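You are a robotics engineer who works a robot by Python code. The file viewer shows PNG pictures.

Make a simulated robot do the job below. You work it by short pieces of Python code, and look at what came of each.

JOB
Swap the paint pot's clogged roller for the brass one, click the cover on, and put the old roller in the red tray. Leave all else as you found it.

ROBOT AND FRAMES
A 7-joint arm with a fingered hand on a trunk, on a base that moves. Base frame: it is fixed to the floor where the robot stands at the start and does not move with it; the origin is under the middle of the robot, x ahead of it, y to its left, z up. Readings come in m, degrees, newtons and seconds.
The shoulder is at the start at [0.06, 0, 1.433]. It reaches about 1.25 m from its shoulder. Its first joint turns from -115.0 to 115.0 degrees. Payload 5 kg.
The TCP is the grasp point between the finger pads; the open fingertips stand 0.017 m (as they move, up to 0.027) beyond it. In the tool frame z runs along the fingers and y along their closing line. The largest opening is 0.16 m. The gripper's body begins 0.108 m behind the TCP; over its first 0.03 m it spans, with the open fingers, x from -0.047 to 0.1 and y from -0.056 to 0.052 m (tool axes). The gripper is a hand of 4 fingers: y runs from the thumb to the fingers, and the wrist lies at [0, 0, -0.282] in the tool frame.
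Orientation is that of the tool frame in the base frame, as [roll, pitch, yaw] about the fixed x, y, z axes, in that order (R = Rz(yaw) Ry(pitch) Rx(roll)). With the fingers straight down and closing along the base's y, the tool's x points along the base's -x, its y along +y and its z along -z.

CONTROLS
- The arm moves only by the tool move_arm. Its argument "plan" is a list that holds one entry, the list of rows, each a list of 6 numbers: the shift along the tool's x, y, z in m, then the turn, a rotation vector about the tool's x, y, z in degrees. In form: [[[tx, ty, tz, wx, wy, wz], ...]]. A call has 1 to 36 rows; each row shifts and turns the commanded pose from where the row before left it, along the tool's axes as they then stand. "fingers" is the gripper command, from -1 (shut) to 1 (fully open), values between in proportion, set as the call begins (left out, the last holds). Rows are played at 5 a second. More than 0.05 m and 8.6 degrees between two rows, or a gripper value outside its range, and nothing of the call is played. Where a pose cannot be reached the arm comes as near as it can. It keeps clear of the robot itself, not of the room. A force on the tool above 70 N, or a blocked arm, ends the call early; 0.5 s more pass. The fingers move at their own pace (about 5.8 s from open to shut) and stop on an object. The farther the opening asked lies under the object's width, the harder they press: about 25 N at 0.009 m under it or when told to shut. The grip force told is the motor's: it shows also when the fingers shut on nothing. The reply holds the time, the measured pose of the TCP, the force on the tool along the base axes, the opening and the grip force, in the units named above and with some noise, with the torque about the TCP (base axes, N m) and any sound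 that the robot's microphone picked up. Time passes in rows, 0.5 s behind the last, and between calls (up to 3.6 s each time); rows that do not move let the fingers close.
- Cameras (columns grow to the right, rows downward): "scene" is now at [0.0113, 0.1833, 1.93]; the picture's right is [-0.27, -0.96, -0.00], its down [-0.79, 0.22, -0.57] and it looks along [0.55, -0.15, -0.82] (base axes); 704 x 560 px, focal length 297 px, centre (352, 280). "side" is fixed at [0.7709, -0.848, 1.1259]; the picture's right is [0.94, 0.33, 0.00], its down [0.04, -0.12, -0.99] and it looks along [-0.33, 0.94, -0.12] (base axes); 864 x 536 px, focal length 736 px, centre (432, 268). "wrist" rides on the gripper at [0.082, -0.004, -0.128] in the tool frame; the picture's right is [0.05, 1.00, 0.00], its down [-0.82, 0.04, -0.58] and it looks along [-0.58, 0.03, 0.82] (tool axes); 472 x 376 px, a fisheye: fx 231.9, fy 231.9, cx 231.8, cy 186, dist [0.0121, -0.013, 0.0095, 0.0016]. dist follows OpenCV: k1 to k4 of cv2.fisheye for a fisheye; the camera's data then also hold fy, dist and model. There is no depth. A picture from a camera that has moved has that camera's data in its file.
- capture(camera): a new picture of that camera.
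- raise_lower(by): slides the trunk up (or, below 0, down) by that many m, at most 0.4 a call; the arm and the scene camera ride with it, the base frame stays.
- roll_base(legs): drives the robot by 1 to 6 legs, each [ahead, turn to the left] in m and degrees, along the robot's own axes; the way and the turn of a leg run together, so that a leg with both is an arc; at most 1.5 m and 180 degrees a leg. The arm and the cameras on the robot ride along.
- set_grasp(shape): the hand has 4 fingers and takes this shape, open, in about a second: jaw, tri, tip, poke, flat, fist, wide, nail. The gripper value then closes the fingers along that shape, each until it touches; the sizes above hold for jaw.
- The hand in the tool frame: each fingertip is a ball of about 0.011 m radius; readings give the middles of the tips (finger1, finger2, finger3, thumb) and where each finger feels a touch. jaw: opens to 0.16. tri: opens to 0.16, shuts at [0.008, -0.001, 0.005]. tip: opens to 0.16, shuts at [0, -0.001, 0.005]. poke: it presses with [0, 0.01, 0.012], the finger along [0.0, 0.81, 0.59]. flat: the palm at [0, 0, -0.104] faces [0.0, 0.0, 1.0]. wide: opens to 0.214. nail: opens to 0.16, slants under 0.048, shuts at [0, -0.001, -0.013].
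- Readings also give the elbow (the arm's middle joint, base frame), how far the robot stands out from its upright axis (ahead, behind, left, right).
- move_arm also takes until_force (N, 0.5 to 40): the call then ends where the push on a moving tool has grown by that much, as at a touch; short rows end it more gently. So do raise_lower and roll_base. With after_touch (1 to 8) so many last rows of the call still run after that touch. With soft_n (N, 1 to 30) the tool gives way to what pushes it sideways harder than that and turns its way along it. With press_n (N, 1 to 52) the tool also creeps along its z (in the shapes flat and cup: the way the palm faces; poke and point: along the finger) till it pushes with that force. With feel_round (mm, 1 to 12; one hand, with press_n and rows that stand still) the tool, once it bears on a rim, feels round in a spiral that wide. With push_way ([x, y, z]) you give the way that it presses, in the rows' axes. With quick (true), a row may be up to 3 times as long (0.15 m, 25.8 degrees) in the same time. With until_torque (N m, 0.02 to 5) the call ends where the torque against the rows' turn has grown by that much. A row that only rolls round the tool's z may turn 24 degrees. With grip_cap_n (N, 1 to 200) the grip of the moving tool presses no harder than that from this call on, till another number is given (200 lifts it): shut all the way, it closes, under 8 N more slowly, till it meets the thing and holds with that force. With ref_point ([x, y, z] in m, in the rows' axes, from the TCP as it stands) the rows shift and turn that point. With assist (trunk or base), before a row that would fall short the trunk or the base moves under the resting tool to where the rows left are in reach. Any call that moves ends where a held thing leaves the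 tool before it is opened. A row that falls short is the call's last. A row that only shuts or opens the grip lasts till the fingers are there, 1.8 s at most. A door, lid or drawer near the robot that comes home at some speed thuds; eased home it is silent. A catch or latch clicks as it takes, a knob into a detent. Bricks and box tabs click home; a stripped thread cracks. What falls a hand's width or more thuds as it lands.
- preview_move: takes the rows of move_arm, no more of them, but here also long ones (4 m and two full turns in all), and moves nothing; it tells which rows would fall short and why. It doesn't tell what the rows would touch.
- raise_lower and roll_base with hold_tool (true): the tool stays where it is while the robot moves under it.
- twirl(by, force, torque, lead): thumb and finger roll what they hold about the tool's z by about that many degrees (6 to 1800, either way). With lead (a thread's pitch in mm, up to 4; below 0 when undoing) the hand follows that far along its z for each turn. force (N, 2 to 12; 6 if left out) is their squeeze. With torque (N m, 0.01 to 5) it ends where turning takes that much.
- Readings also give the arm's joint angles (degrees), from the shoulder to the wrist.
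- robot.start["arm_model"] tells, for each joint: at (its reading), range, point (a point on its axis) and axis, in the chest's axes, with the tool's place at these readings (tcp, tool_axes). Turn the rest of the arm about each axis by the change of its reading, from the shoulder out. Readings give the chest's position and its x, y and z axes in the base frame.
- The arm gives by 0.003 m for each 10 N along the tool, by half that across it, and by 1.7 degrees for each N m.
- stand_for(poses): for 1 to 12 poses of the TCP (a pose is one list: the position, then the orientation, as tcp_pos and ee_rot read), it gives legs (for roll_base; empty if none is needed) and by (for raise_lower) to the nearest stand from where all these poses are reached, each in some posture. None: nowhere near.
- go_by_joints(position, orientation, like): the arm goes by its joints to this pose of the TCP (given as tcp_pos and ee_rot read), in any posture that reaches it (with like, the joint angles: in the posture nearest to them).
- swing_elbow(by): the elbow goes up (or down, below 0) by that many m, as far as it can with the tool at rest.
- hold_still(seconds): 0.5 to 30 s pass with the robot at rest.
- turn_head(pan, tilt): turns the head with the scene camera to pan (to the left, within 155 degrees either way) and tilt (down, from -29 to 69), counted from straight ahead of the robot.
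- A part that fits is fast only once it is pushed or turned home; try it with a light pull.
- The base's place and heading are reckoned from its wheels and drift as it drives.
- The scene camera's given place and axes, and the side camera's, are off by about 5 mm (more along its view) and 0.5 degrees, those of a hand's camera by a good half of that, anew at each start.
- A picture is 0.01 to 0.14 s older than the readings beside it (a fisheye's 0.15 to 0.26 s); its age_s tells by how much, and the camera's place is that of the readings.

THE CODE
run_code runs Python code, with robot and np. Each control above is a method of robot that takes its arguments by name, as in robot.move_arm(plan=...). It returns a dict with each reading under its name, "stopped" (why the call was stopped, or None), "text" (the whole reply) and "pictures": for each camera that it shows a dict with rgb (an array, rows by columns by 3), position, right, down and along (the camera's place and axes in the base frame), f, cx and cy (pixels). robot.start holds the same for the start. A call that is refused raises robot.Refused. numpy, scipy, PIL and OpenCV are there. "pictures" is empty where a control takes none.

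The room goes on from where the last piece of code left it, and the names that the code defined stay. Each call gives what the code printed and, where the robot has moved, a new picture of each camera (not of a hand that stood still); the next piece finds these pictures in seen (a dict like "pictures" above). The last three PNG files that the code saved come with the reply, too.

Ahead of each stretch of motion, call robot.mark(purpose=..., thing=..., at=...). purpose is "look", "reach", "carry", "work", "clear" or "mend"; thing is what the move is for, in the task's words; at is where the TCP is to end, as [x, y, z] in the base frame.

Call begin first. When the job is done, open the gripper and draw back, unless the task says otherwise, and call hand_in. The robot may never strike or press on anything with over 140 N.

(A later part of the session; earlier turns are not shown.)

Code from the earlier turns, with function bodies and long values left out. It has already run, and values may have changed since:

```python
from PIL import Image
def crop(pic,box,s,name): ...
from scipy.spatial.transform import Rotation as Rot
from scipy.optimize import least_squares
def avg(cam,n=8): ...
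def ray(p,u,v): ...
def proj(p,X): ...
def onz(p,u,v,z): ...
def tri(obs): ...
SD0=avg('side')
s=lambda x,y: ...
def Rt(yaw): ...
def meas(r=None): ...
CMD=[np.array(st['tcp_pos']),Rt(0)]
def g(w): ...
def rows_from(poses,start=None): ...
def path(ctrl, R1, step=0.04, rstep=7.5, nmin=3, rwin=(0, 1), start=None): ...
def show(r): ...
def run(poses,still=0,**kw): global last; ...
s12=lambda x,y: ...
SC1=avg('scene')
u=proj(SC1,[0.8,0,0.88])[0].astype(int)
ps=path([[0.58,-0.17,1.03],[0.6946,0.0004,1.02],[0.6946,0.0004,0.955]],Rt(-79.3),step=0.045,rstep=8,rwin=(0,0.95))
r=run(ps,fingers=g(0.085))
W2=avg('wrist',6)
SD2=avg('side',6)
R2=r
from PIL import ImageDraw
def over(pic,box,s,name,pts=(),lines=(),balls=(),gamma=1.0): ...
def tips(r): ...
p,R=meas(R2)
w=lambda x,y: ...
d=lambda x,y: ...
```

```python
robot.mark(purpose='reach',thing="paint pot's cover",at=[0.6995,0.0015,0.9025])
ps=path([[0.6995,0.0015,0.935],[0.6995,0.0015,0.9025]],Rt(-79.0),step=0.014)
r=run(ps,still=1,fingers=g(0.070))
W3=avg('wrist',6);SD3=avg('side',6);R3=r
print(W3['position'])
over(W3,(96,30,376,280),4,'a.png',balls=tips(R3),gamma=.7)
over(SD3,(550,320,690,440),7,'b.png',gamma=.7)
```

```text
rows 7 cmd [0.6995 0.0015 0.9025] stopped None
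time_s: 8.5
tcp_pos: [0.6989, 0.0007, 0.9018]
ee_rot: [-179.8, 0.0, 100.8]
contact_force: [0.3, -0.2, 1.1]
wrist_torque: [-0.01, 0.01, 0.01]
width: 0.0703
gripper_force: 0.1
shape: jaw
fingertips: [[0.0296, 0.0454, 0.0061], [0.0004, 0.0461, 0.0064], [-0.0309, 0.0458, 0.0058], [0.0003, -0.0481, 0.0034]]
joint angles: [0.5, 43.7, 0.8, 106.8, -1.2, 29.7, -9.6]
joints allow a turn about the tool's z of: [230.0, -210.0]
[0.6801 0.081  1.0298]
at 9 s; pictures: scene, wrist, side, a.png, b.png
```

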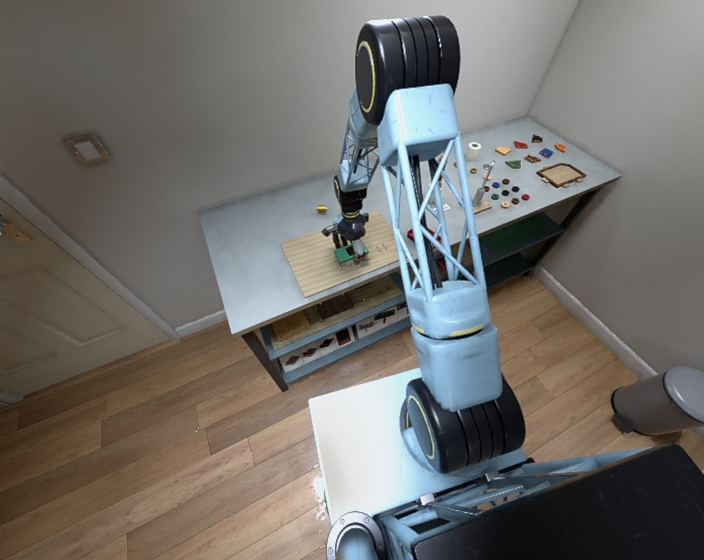

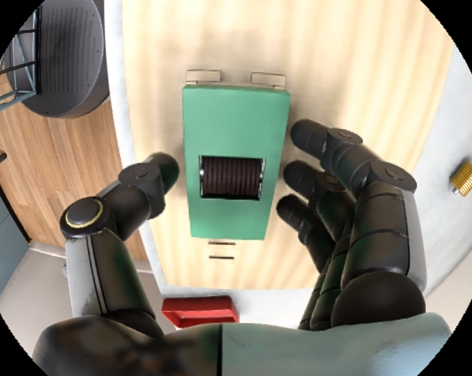

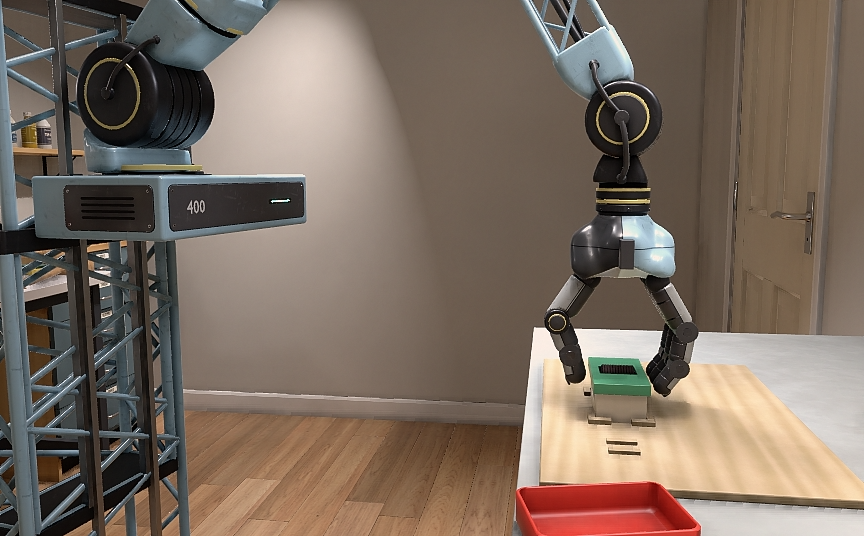

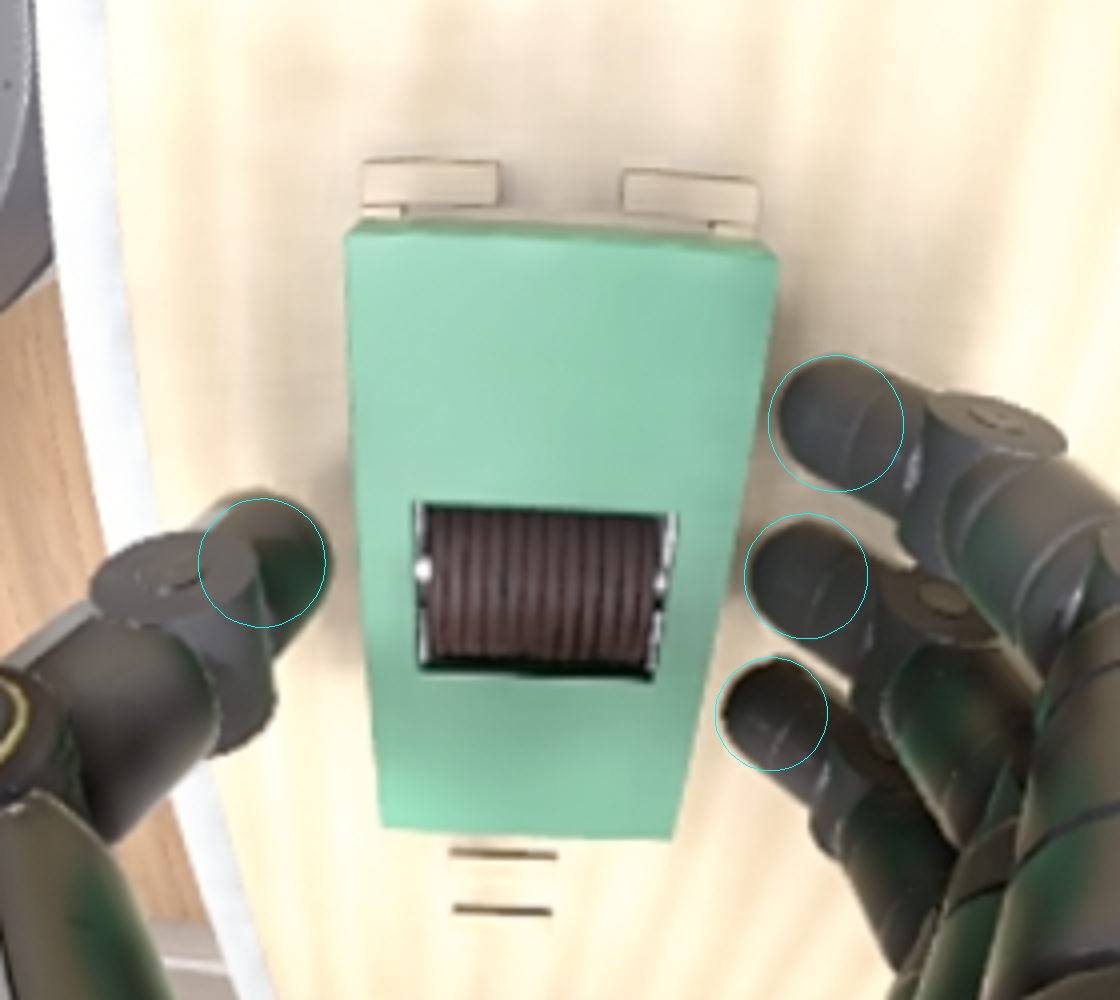

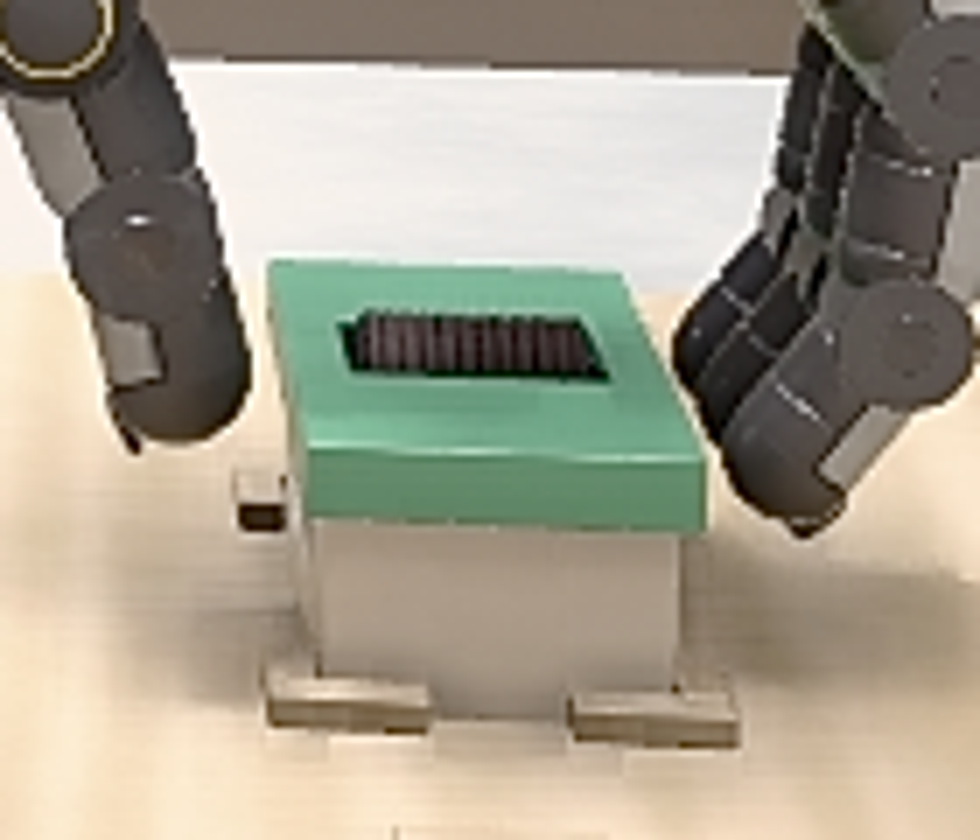

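```python
robot.mark(purpose='reach',thing="paint pot's cover",at=[0.6995,0.0015,0.9025])
r=run([],still=3,fingers=g(0.045),grip_cap_n=22)
W4=avg('wrist',6);SD4=avg('side',6);R4=r
print(W4['position'])
over(W4,(96,30,376,280),4,'a.png',balls=tips(R4),gamma=.7)
over(SD4,(550,320,690,440),7,'b.png',gamma=.7)
```

```text
rows 3 cmd [0.6995 0.0015 0.9025] stopped None
time_s: 9.9
tcp_pos: [0.6987, 0.0007, 0.9014]
ee_rot: [-179.8, 0.0, 100.8]
contact_force: [-0.3, 0.3, -1.1]
mean force: [-0.17, -0.01, 0.34]
wrist_torque: [-0.02, -0.04, -0.05]
width: 0.0548
gripper_force: 22.2
shape: jaw
fingertips: [[0.0299, 0.0379, 0.0055], [0.0004, 0.0382, 0.0065], [-0.0302, 0.0379, 0.006], [0.0006, -0.0387, 0.0038]]
touch: [[0.0296, 0.0298, 0.0062], [-0.0002, 0.0301, 0.0065], [-0.0302, 0.0295, 0.0049], [-0.0002, -0.0301, 0.0044]]
joint angles: [0.5, 43.7, 0.8, 106.8, -1.2, 29.6, -9.6]
joints allow a turn about the tool's z of: [230.0, -210.0]
[0.6799 0.081  1.0294]
at 10 s; pictures: scene, wrist, side, a.png, b.png
```

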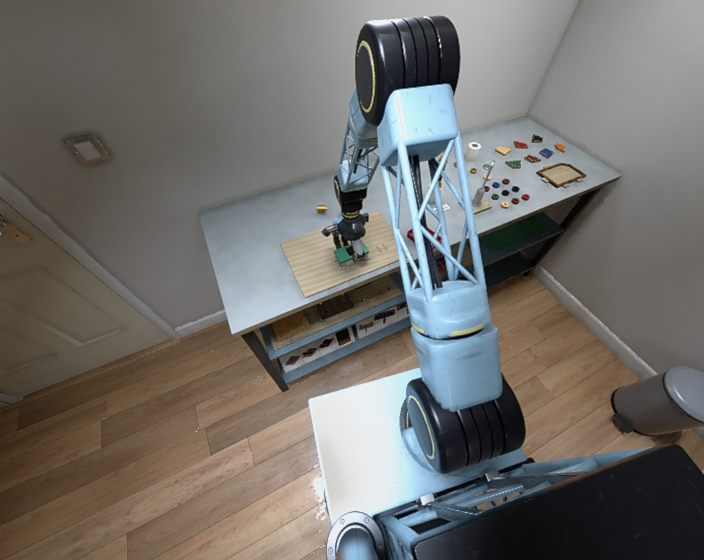

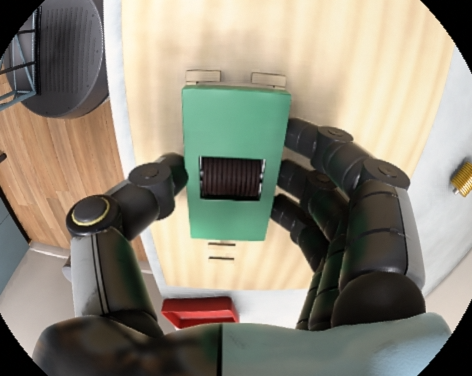

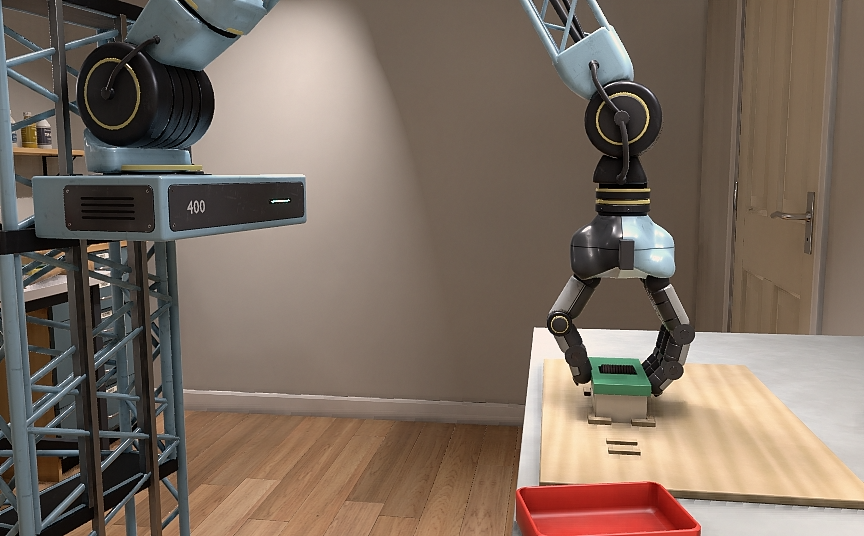

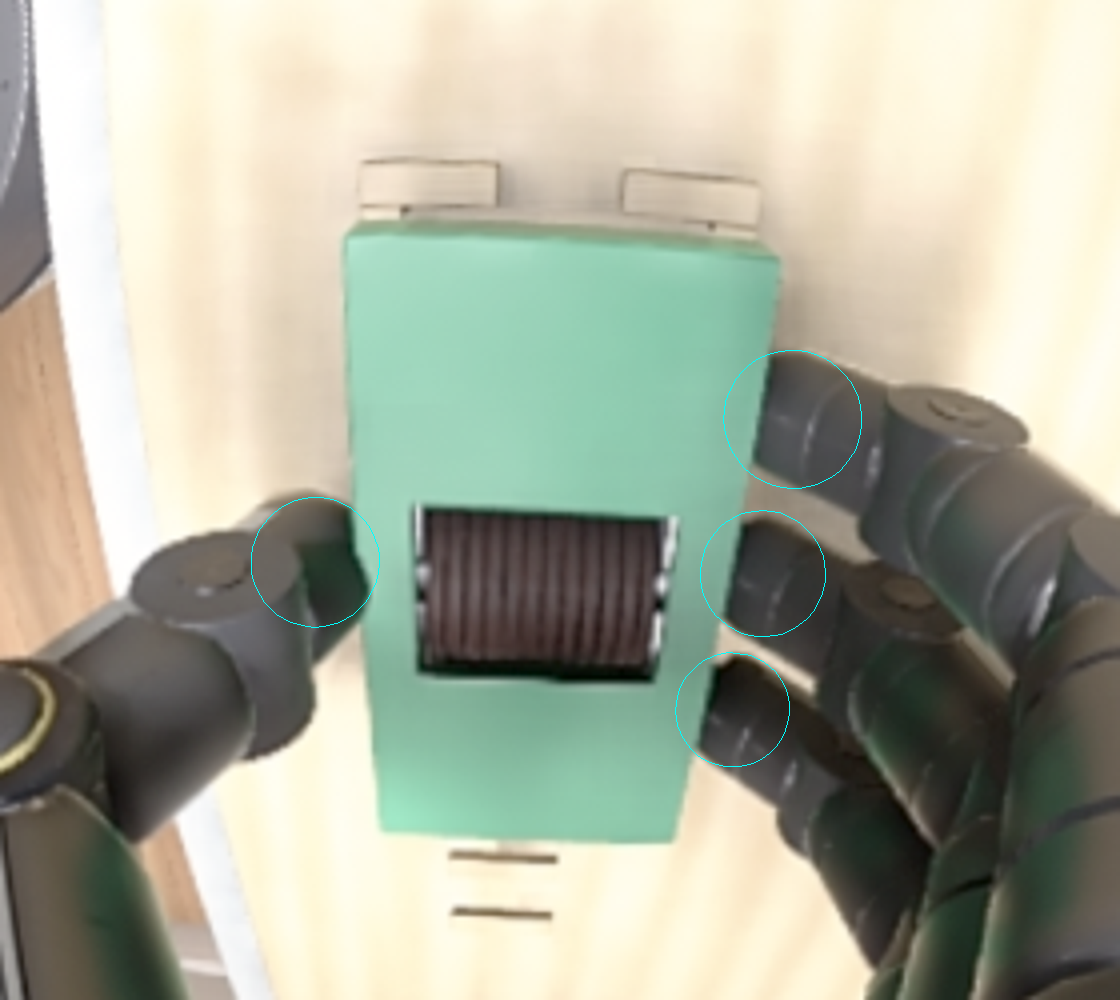

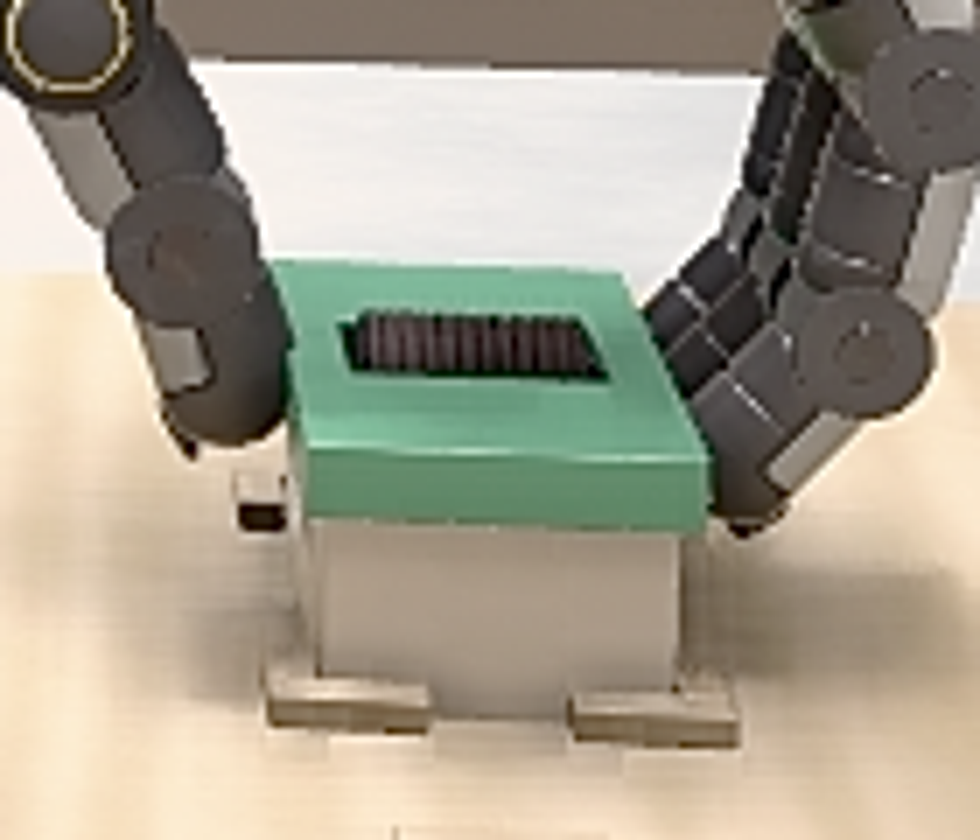

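```python
COV=CMD[0].copy(); 
robot.mark(purpose='work',thing="paint pot's cover",at=list(COV+[0,0,0.03]))
ps=[(COV+[0,0,z],Rt(-79)) for z in (0.0015,0.003,0.0045)]
r=run(ps,still=2)
W5=avg('wrist',4);SD5=avg('side',4);R5=r
over(W5,(96,30,376,280),4,'a.png',gamma=.7)
over(SD5,(550,320,690,440),7,'b.png',gamma=.7)
```

```text
rows 5 cmd [0.6995 0.0015 0.907 ] stopped None
time_s: 11.0
tcp_pos: [0.6997, 0.0015, 0.9074]
ee_rot: [-179.8, 0.0, 100.8]
contact_force: [0.0, 0.1, -0.3]
mean force: [-0.24, -0.1, -0.7]
wrist_torque: [-0.02, 0.0, 0.01]
width: 0.0546
gripper_force: 22.0
shape: jaw
fingertips: [[0.0299, 0.0379, 0.0055], [0.0004, 0.0382, 0.0065], [-0.0302, 0.0379, 0.006], [0.0006, -0.0387, 0.0038]]
touch: [[0.0296, 0.0291, 0.0054], [-0.0004, 0.0301, 0.0066], [-0.03, 0.0303, 0.0061], [0.0005, -0.0301, 0.0038]]
joint angles: [0.5, 43.3, 0.8, 106.9, -1.2, 30.0, -9.6]
joints allow a turn about the tool's z of: [230.0, -210.0]
heard: pop
at 11 s; pictures: scene, wrist, side, a.png, b.png
```

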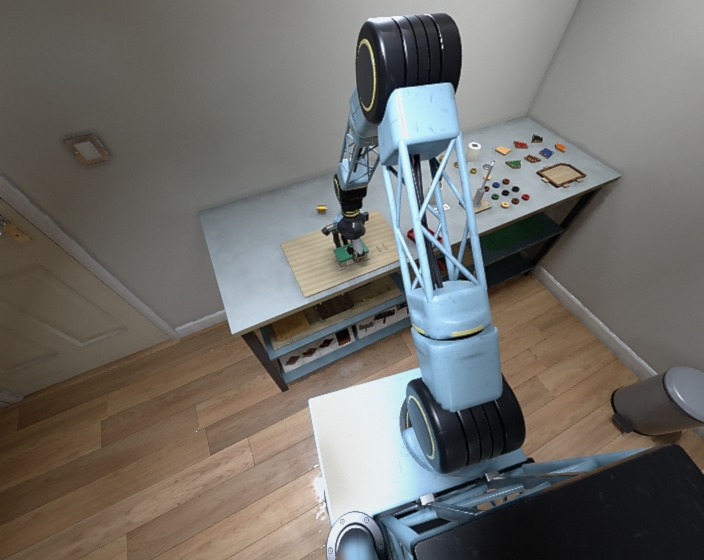

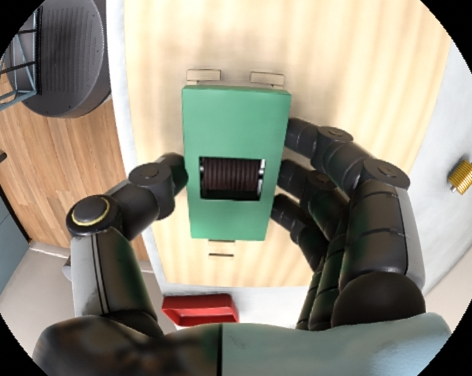

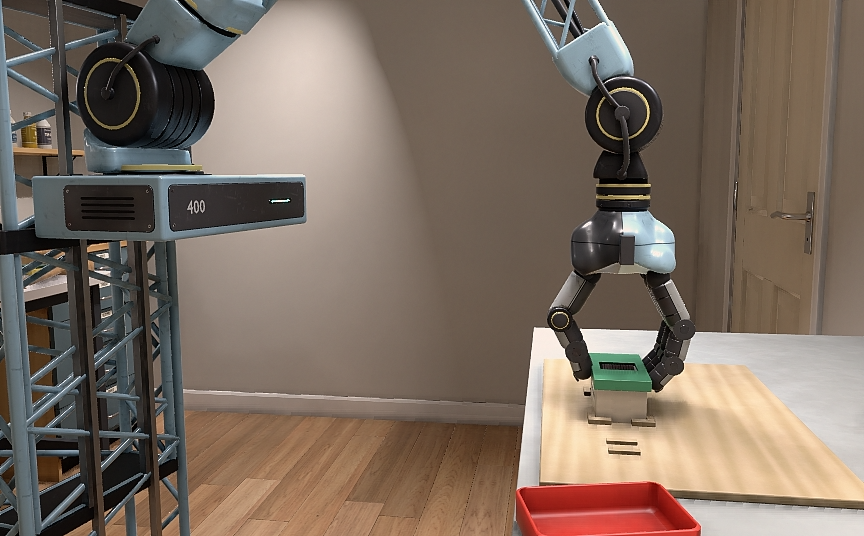

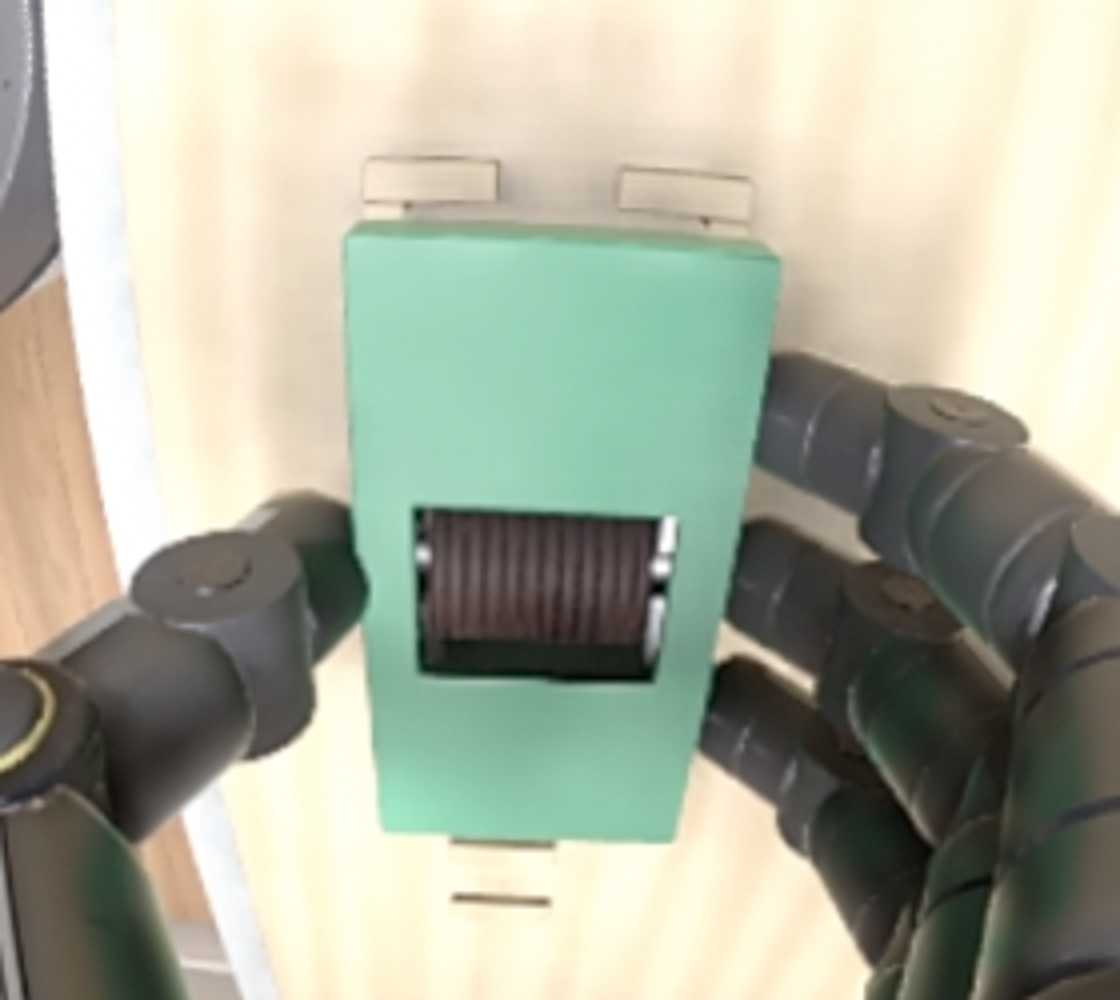

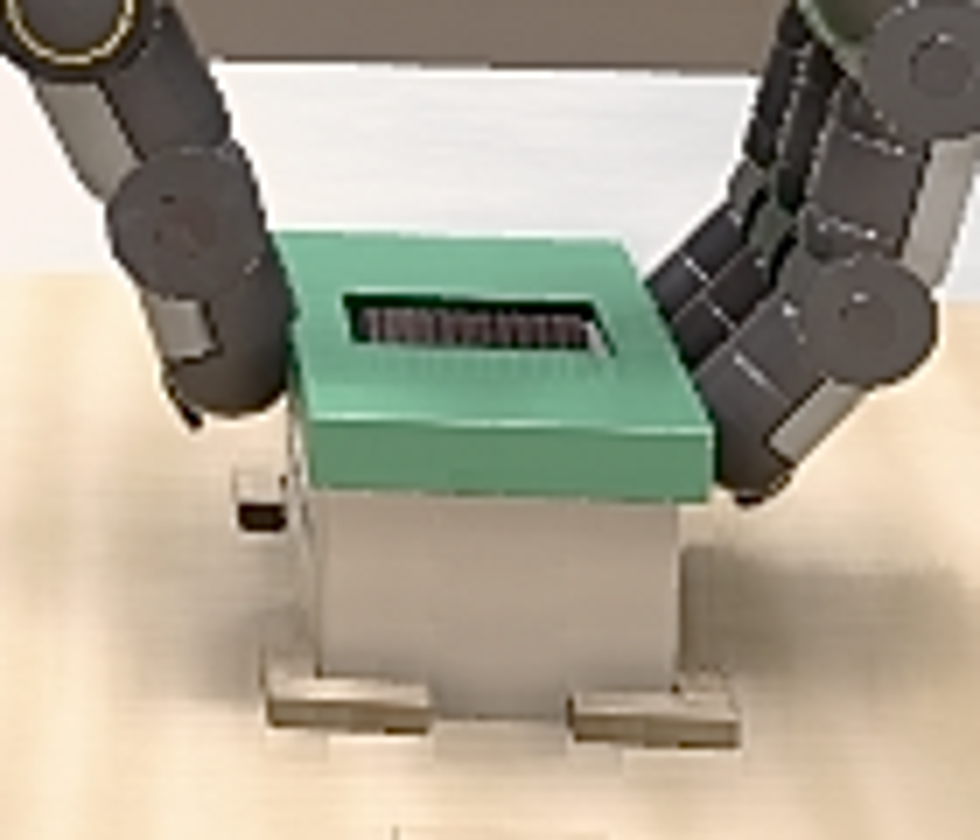

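```python
U=np.array([np.cos(np.radians(10.9)),np.sin(np.radians(10.9)),0]);V=np.array([-U[1],U[0],0]);Z=np.array([0,0,1.])
PARK=COV+0.115*U
robot.mark(purpose='carry',thing="paint pot's cover",at=list(PARK-0.028*Z))
pre=[(COV+z*Z,Rt(-79)) for z in (0.009,0.016,0.026)]
ps=pre+path([COV+0.055*Z,PARK+0.06*Z,PARK-0.020*Z],Rt(-79),step=0.025,start=pre[-1])
print(np.array([[(p-COV)@U,(p-COV)[2]] for p,_ in ps]))
r=run(ps,still=1)
W6=avg('wrist',6);SD6=avg('side',6);R6=r;SC6=avg('scene',6)
over(W6,(0,30,280,280),4,'a.png',gamma=.8)
over(SD6,(570,330,790,450),6,'b.png',gamma=.8)
```

```text
[[ 0.      0.009 ]
 [ 0.      0.016 ]
 [ 0.      0.026 ]
 [ 0.0013  0.0311]
 [ 0.0134  0.0407]
 [ 0.0362  0.0453]
 [ 0.0598  0.0434]
 [ 0.0822  0.0356]
 [ 0.1008  0.0211]
 [ 0.112   0.0008]
 [ 0.1148 -0.0147]
 [ 0.115  -0.02  ]]
rows 13 cmd [0.8124 0.0232 0.8825] stopped None
time_s: 13.7
tcp_pos: [0.8138, 0.0246, 0.8832]
ee_rot: [-179.8, 0.1, 100.8]
contact_force: [-1.0, 0.1, 2.1]
wrist_torque: [-0.14, -0.08, 0.0]
width: 0.0546
gripper_force: 21.9
shape: jaw
fingertips: [[0.0299, 0.0379, 0.0055], [0.0004, 0.0382, 0.0065], [-0.03, 0.0372, 0.0062], [0.0006, -0.0387, 0.0038]]
touch: [[0.0295, 0.0296, 0.0048], [-0.0002, 0.0302, 0.0065], [-0.0295, 0.0299, 0.0099], [0.0002, -0.0304, 0.0031]]
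joint angles: [-1.4, 53.7, 0.8, 86.9, -1.2, 39.6, -8.0]
joints allow a turn about the tool's z of: [220.0, -200.0]
at 14 s; pictures: scene, wrist, side, a.png, b.png
```

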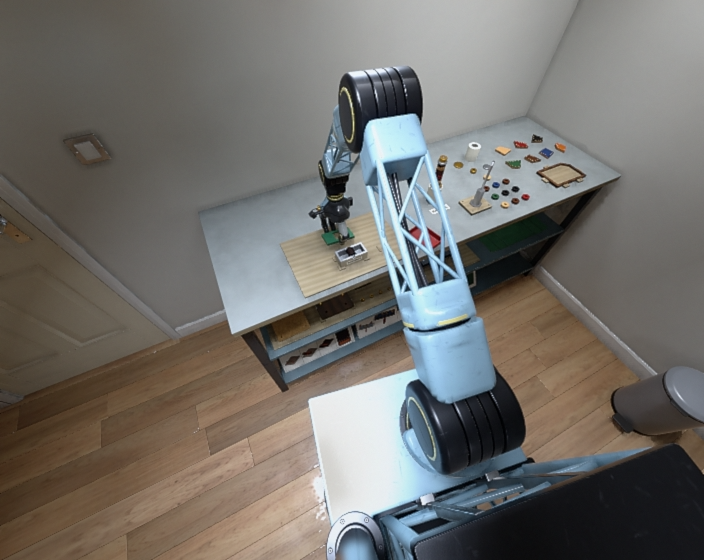

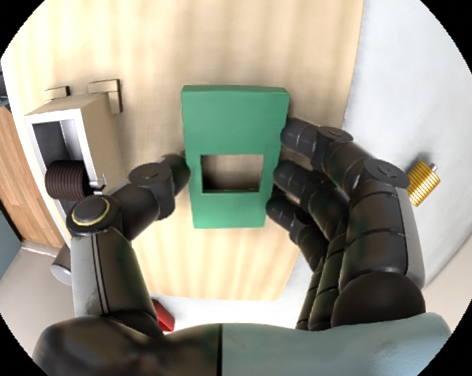

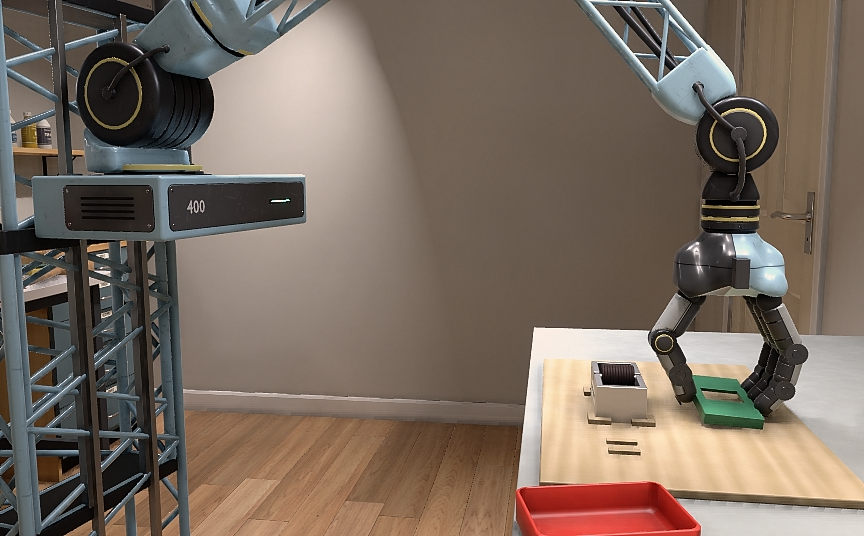

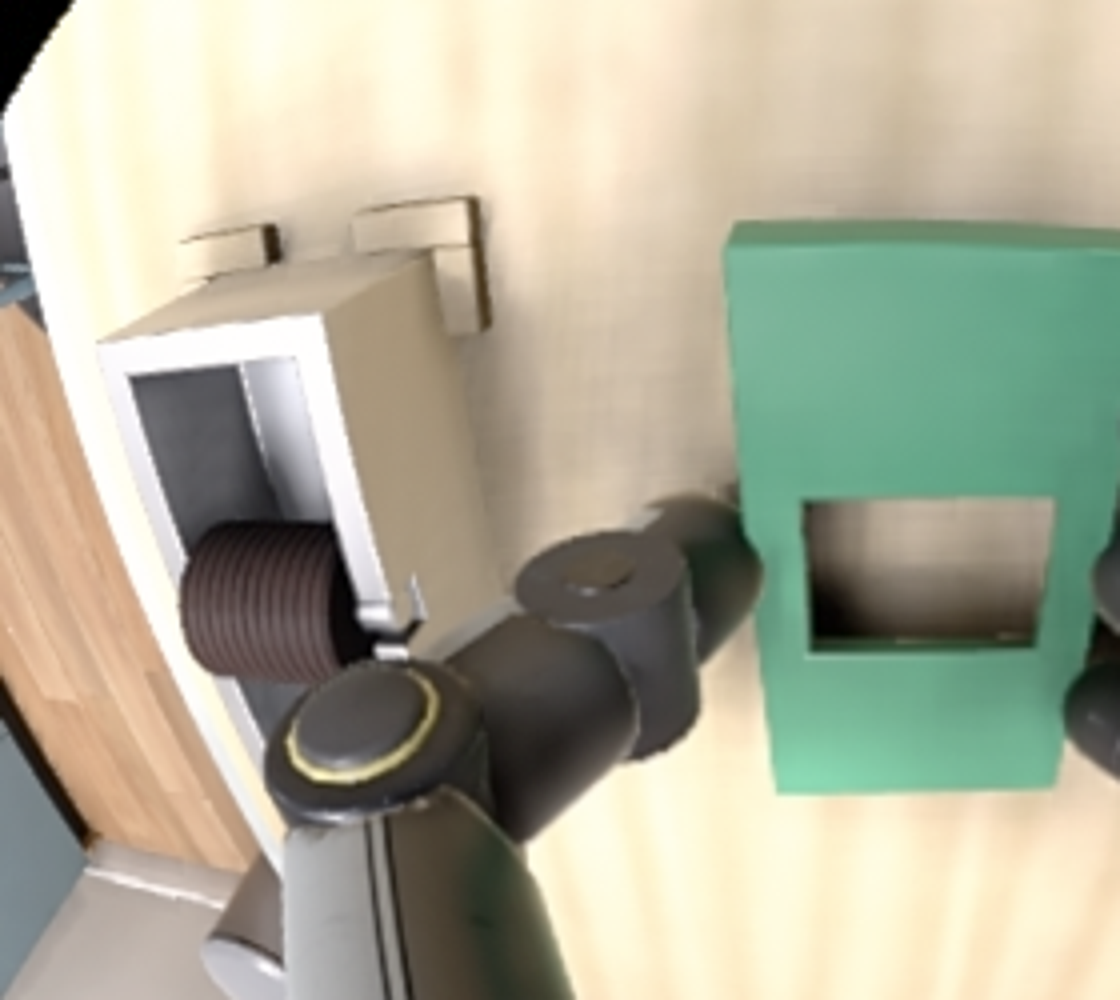

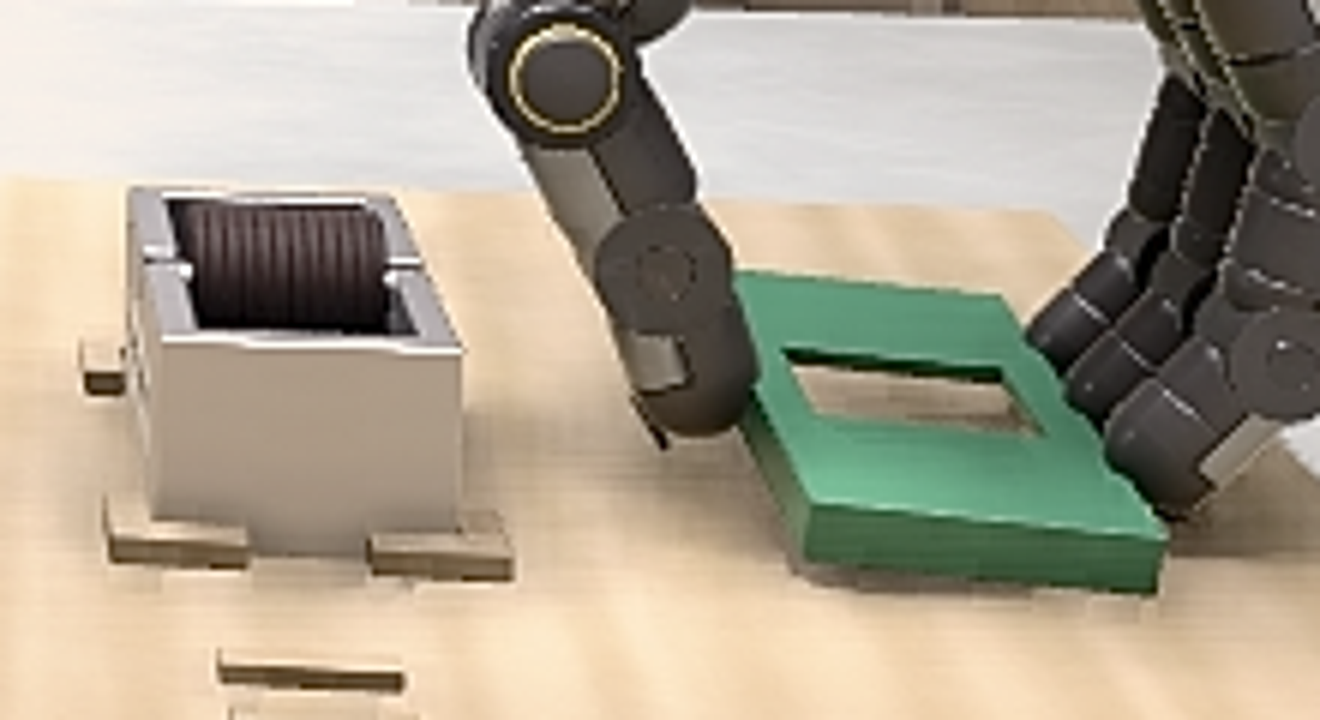

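```python
over(W6,(146,70,326,250),6,'a.png',gamma=.9)
over(W5,(146,70,326,250),6,'b.png',gamma=.9)
u=proj(SC6,[0.75,0,0.88])[0].astype(int)
crop(SC6,(u[0]-40,u[1]-40,u[0]+40,u[1]+40),12,'c.png')
print(W6['position'],W5['position'])
```

```text
[0.7925 0.1039 1.0104] [0.6803 0.0818 1.034 ]
at 14 s; pictures: a.png, b.png, c.png
```

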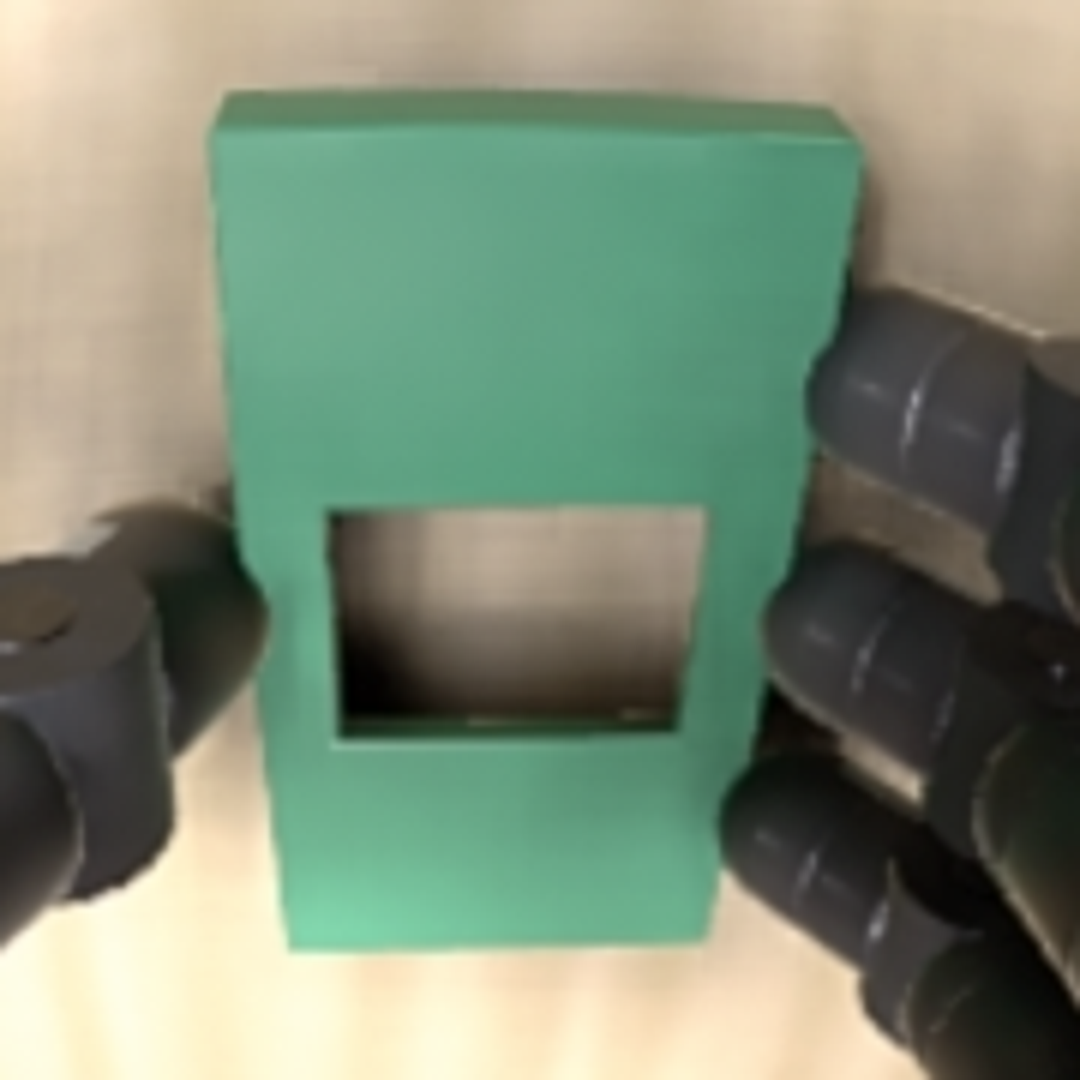

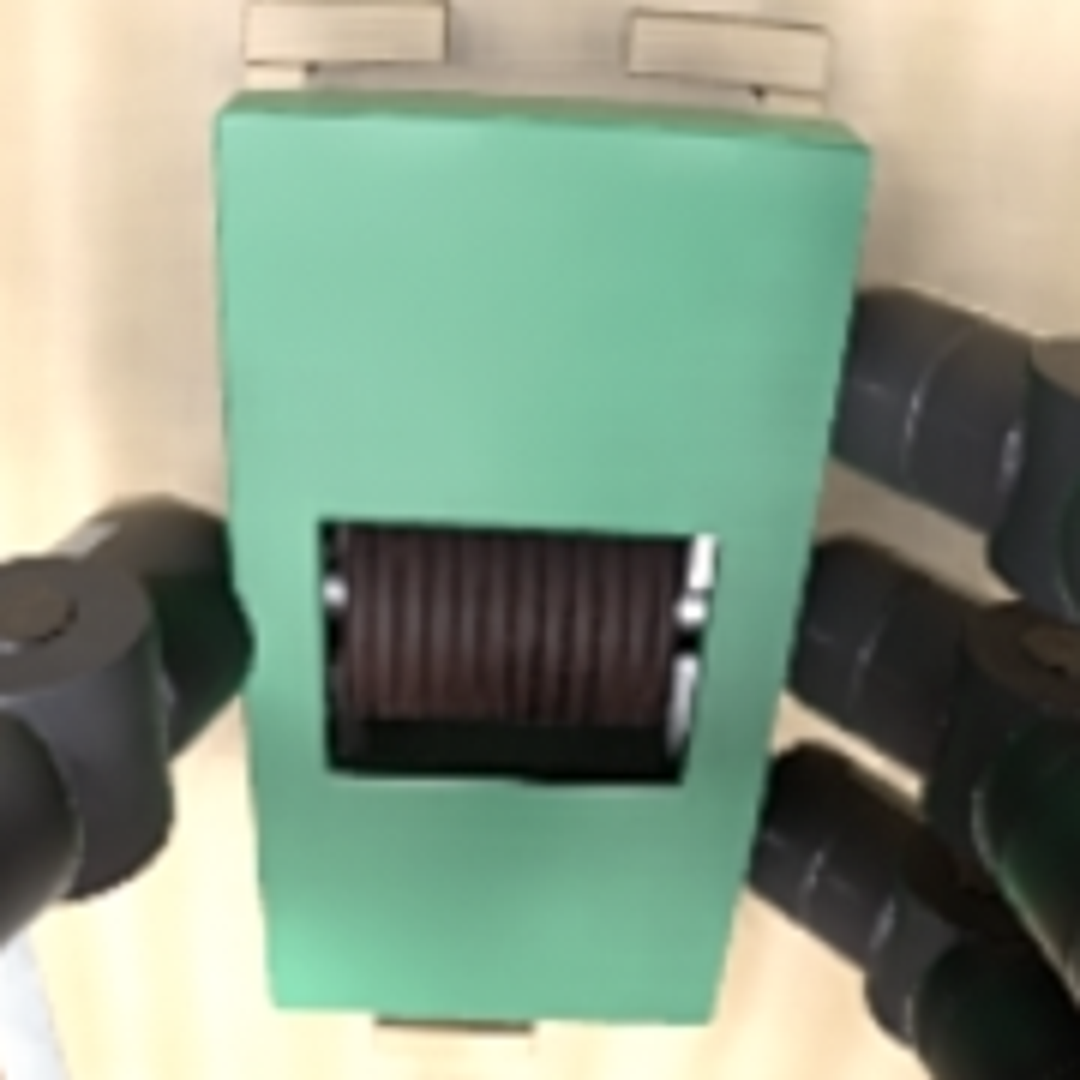

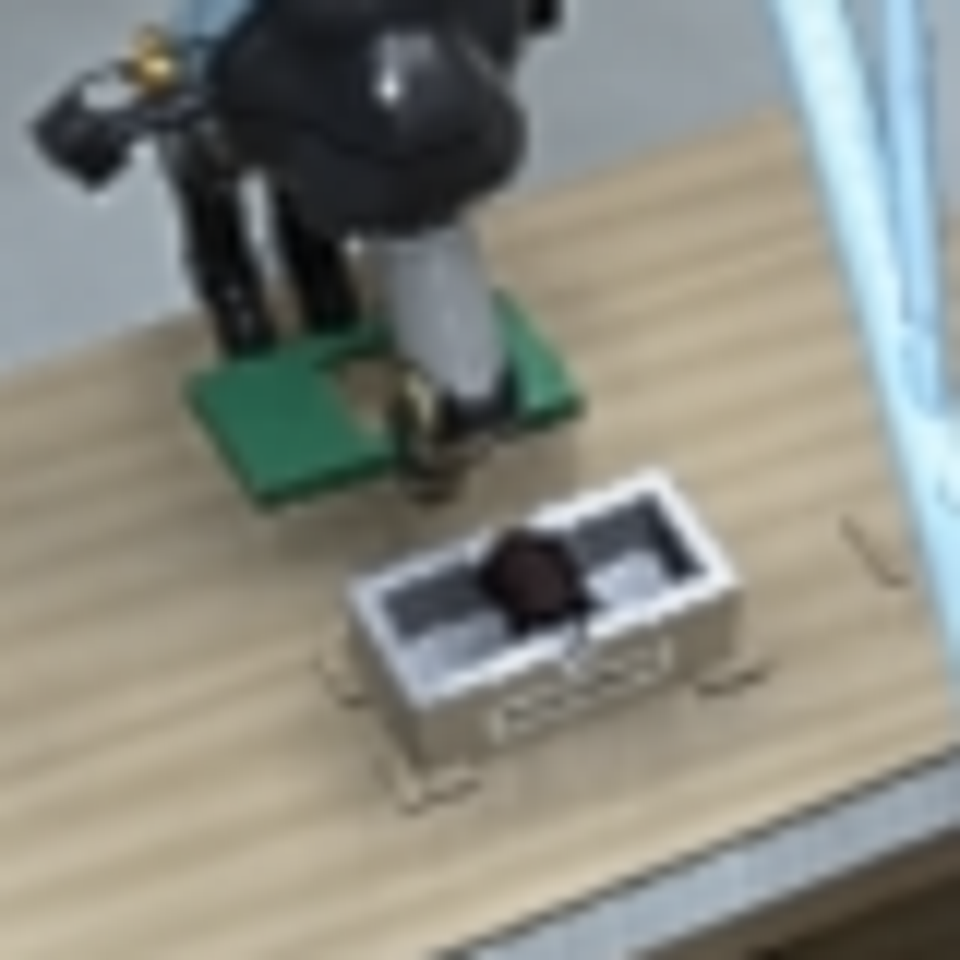

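```python
w6=lambda x,y:(146+x/6-.5,70+y/6-.5)
w4=lambda x,y:(96+x/4-.5,30+y/4-.5)
sg=[(-1,1),(1,1),(1,-1),(-1,-1)]
def covpts(a,b,c,e): return np.array([[i*a,j*b,0] for i,j in sg]+[[i*c,j*e,0] for i,j in sg])
o2=[w(*a) for a in [(431,64),(745,83),(675,559),(437,548),(473,264),(674,274),(659,414),(472,406)]]
o3=[w4(*a) for a in [(346,234),(779,258),(673,839),(382,827),(412,499),(679,511),(654,682),(418,672)]]
def res(x):
    X=x[:3]+Rot.from_euler('z',x[3],degrees=True).apply(covpts(*x[4:8]))
    return np.r_[(proj(W2,X)-o2).ravel(),(proj(W3,X)-o3).ravel()]
f=least_squares(res,[.7,0,.903,11,.03,.057,.02,.017],x_scale=[1,1,1,1000,1,1,1,1]);print(f.x,f.fun.round(1))
DIM=f.x[4:8]
def fitcov(W,o,x0):
    ok=[i for i,a in enumerate(o) if a is not None]
    def res(x):
        X=x[:3]+Rot.from_euler('xyz',x[3:6],degrees=True).apply(covpts(*DIM))
        return (proj(W,X[ok])-np.array([o[i] for i in ok])).ravel()
    f=least_squares(res,x0,x_scale=[1,1,1,1000,1000,1000]);x=f.x
    print(x,np.abs(f.fun).max());return x,x[:3]+Rot.from_euler('xyz',x[3:6],degrees=True).apply(covpts(*DIM))
o5=[w6(*a) for a in [(218,113),(873,152),(714,1024),(274,1008),(317,519),(720,535),(683,785),(328,772)]]
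o6=[w6(*a) for a in [(211,130),(863,146),(707,944),(289,951),(326,510),(711,506),(677,733),(336,742)]]
fitcov(W3,o3,[.7,0,.903,0,0,11]);fitcov(W5,o5,[.7,0,.903,0,0,11]);print(fitcov(W6,o6,[.81,0.02,.88,0,0,11])[1])
```

```text
[ 0.6986  0.0017  0.9064 10.8334  0.0291  0.0565  0.0202  0.0165] [-0.  -0.1 -0.6  0.1 -0.6  0.  -0.9  0.2  0.1 -0.4  0.1 -0.1 -0.7  0.
 -0.2 -0.2 -0.2  0.2 -0.1 -0.1  0.4 -0.   0.2  0.2  0.4  0.1  0.6  0.1
  0.5 -0.1  0.4 -0. ]
[ 0.6984  0.0016  0.9063 -0.0586 -0.0193 10.6659] 0.3186721119601543
[ 0.6991  0.0026  0.9115  0.2715  0.1258 10.853 ] 0.6643548878826664
[ 0.8117  0.0241  0.8816  6.3413  4.219  11.7043] 0.7482902403461935
[[ 0.7723  0.0733  0.8899]
 [ 0.8291  0.085   0.8857]
 [ 0.851  -0.0252  0.8732]
 [ 0.7942 -0.0369  0.8775]
 [ 0.7887  0.036   0.8849]
 [ 0.8282  0.0442  0.8819]
 [ 0.8346  0.0121  0.8783]
 [ 0.7951  0.0039  0.8812]]
at 14 s; pictures: none, as the robot has not moved
```

```python
p0=CMD[0].copy()
robot.mark(purpose='carry',thing="paint pot's cover",at=list(p0-0.007*Z))
r=run([(p0-z*Z,Rt(-79)) for z in (0.0015,0.003,0.0045,0.006,0.007)],until_force=5,grip_cap_n=6)
W7=avg('wrist',4);SD7=avg('side',4);R7=r
over(W7,(146,70,326,250),6,'a.png',gamma=.9)
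over(SD7,(570,330,790,450),6,'b.png',gamma=.8)
```

```text
rows 5 cmd [0.8124 0.0232 0.8755] stopped None
time_s: 15.2
tcp_pos: [0.8136, 0.0246, 0.8789]
ee_rot: [-180.0, 0.1, 100.7]
contact_force: [-0.4, 0.6, 4.6]
wrist_torque: [-0.03, -0.18, 0.02]
width: 0.0555
gripper_force: 5.9
shape: jaw
fingertips: [[0.0299, 0.0379, 0.0055], [0.0004, 0.0382, 0.0065], [-0.0302, 0.0377, 0.0067], [0.0006, -0.0415, 0.0042]]
touch: [[0.032, 0.0335, 0.0126], [-0.0005, 0.0313, 0.0088], [-0.0295, 0.0293, 0.0054], [-0.0001, -0.0309, 0.0047]]
joint angles: [-1.3, 54.1, 0.8, 87.0, -1.2, 38.8, -8.1]
joints allow a turn about the tool's z of: [220.0, -200.0]
at 15 s; pictures: scene, wrist, side, a.png, b.png
```

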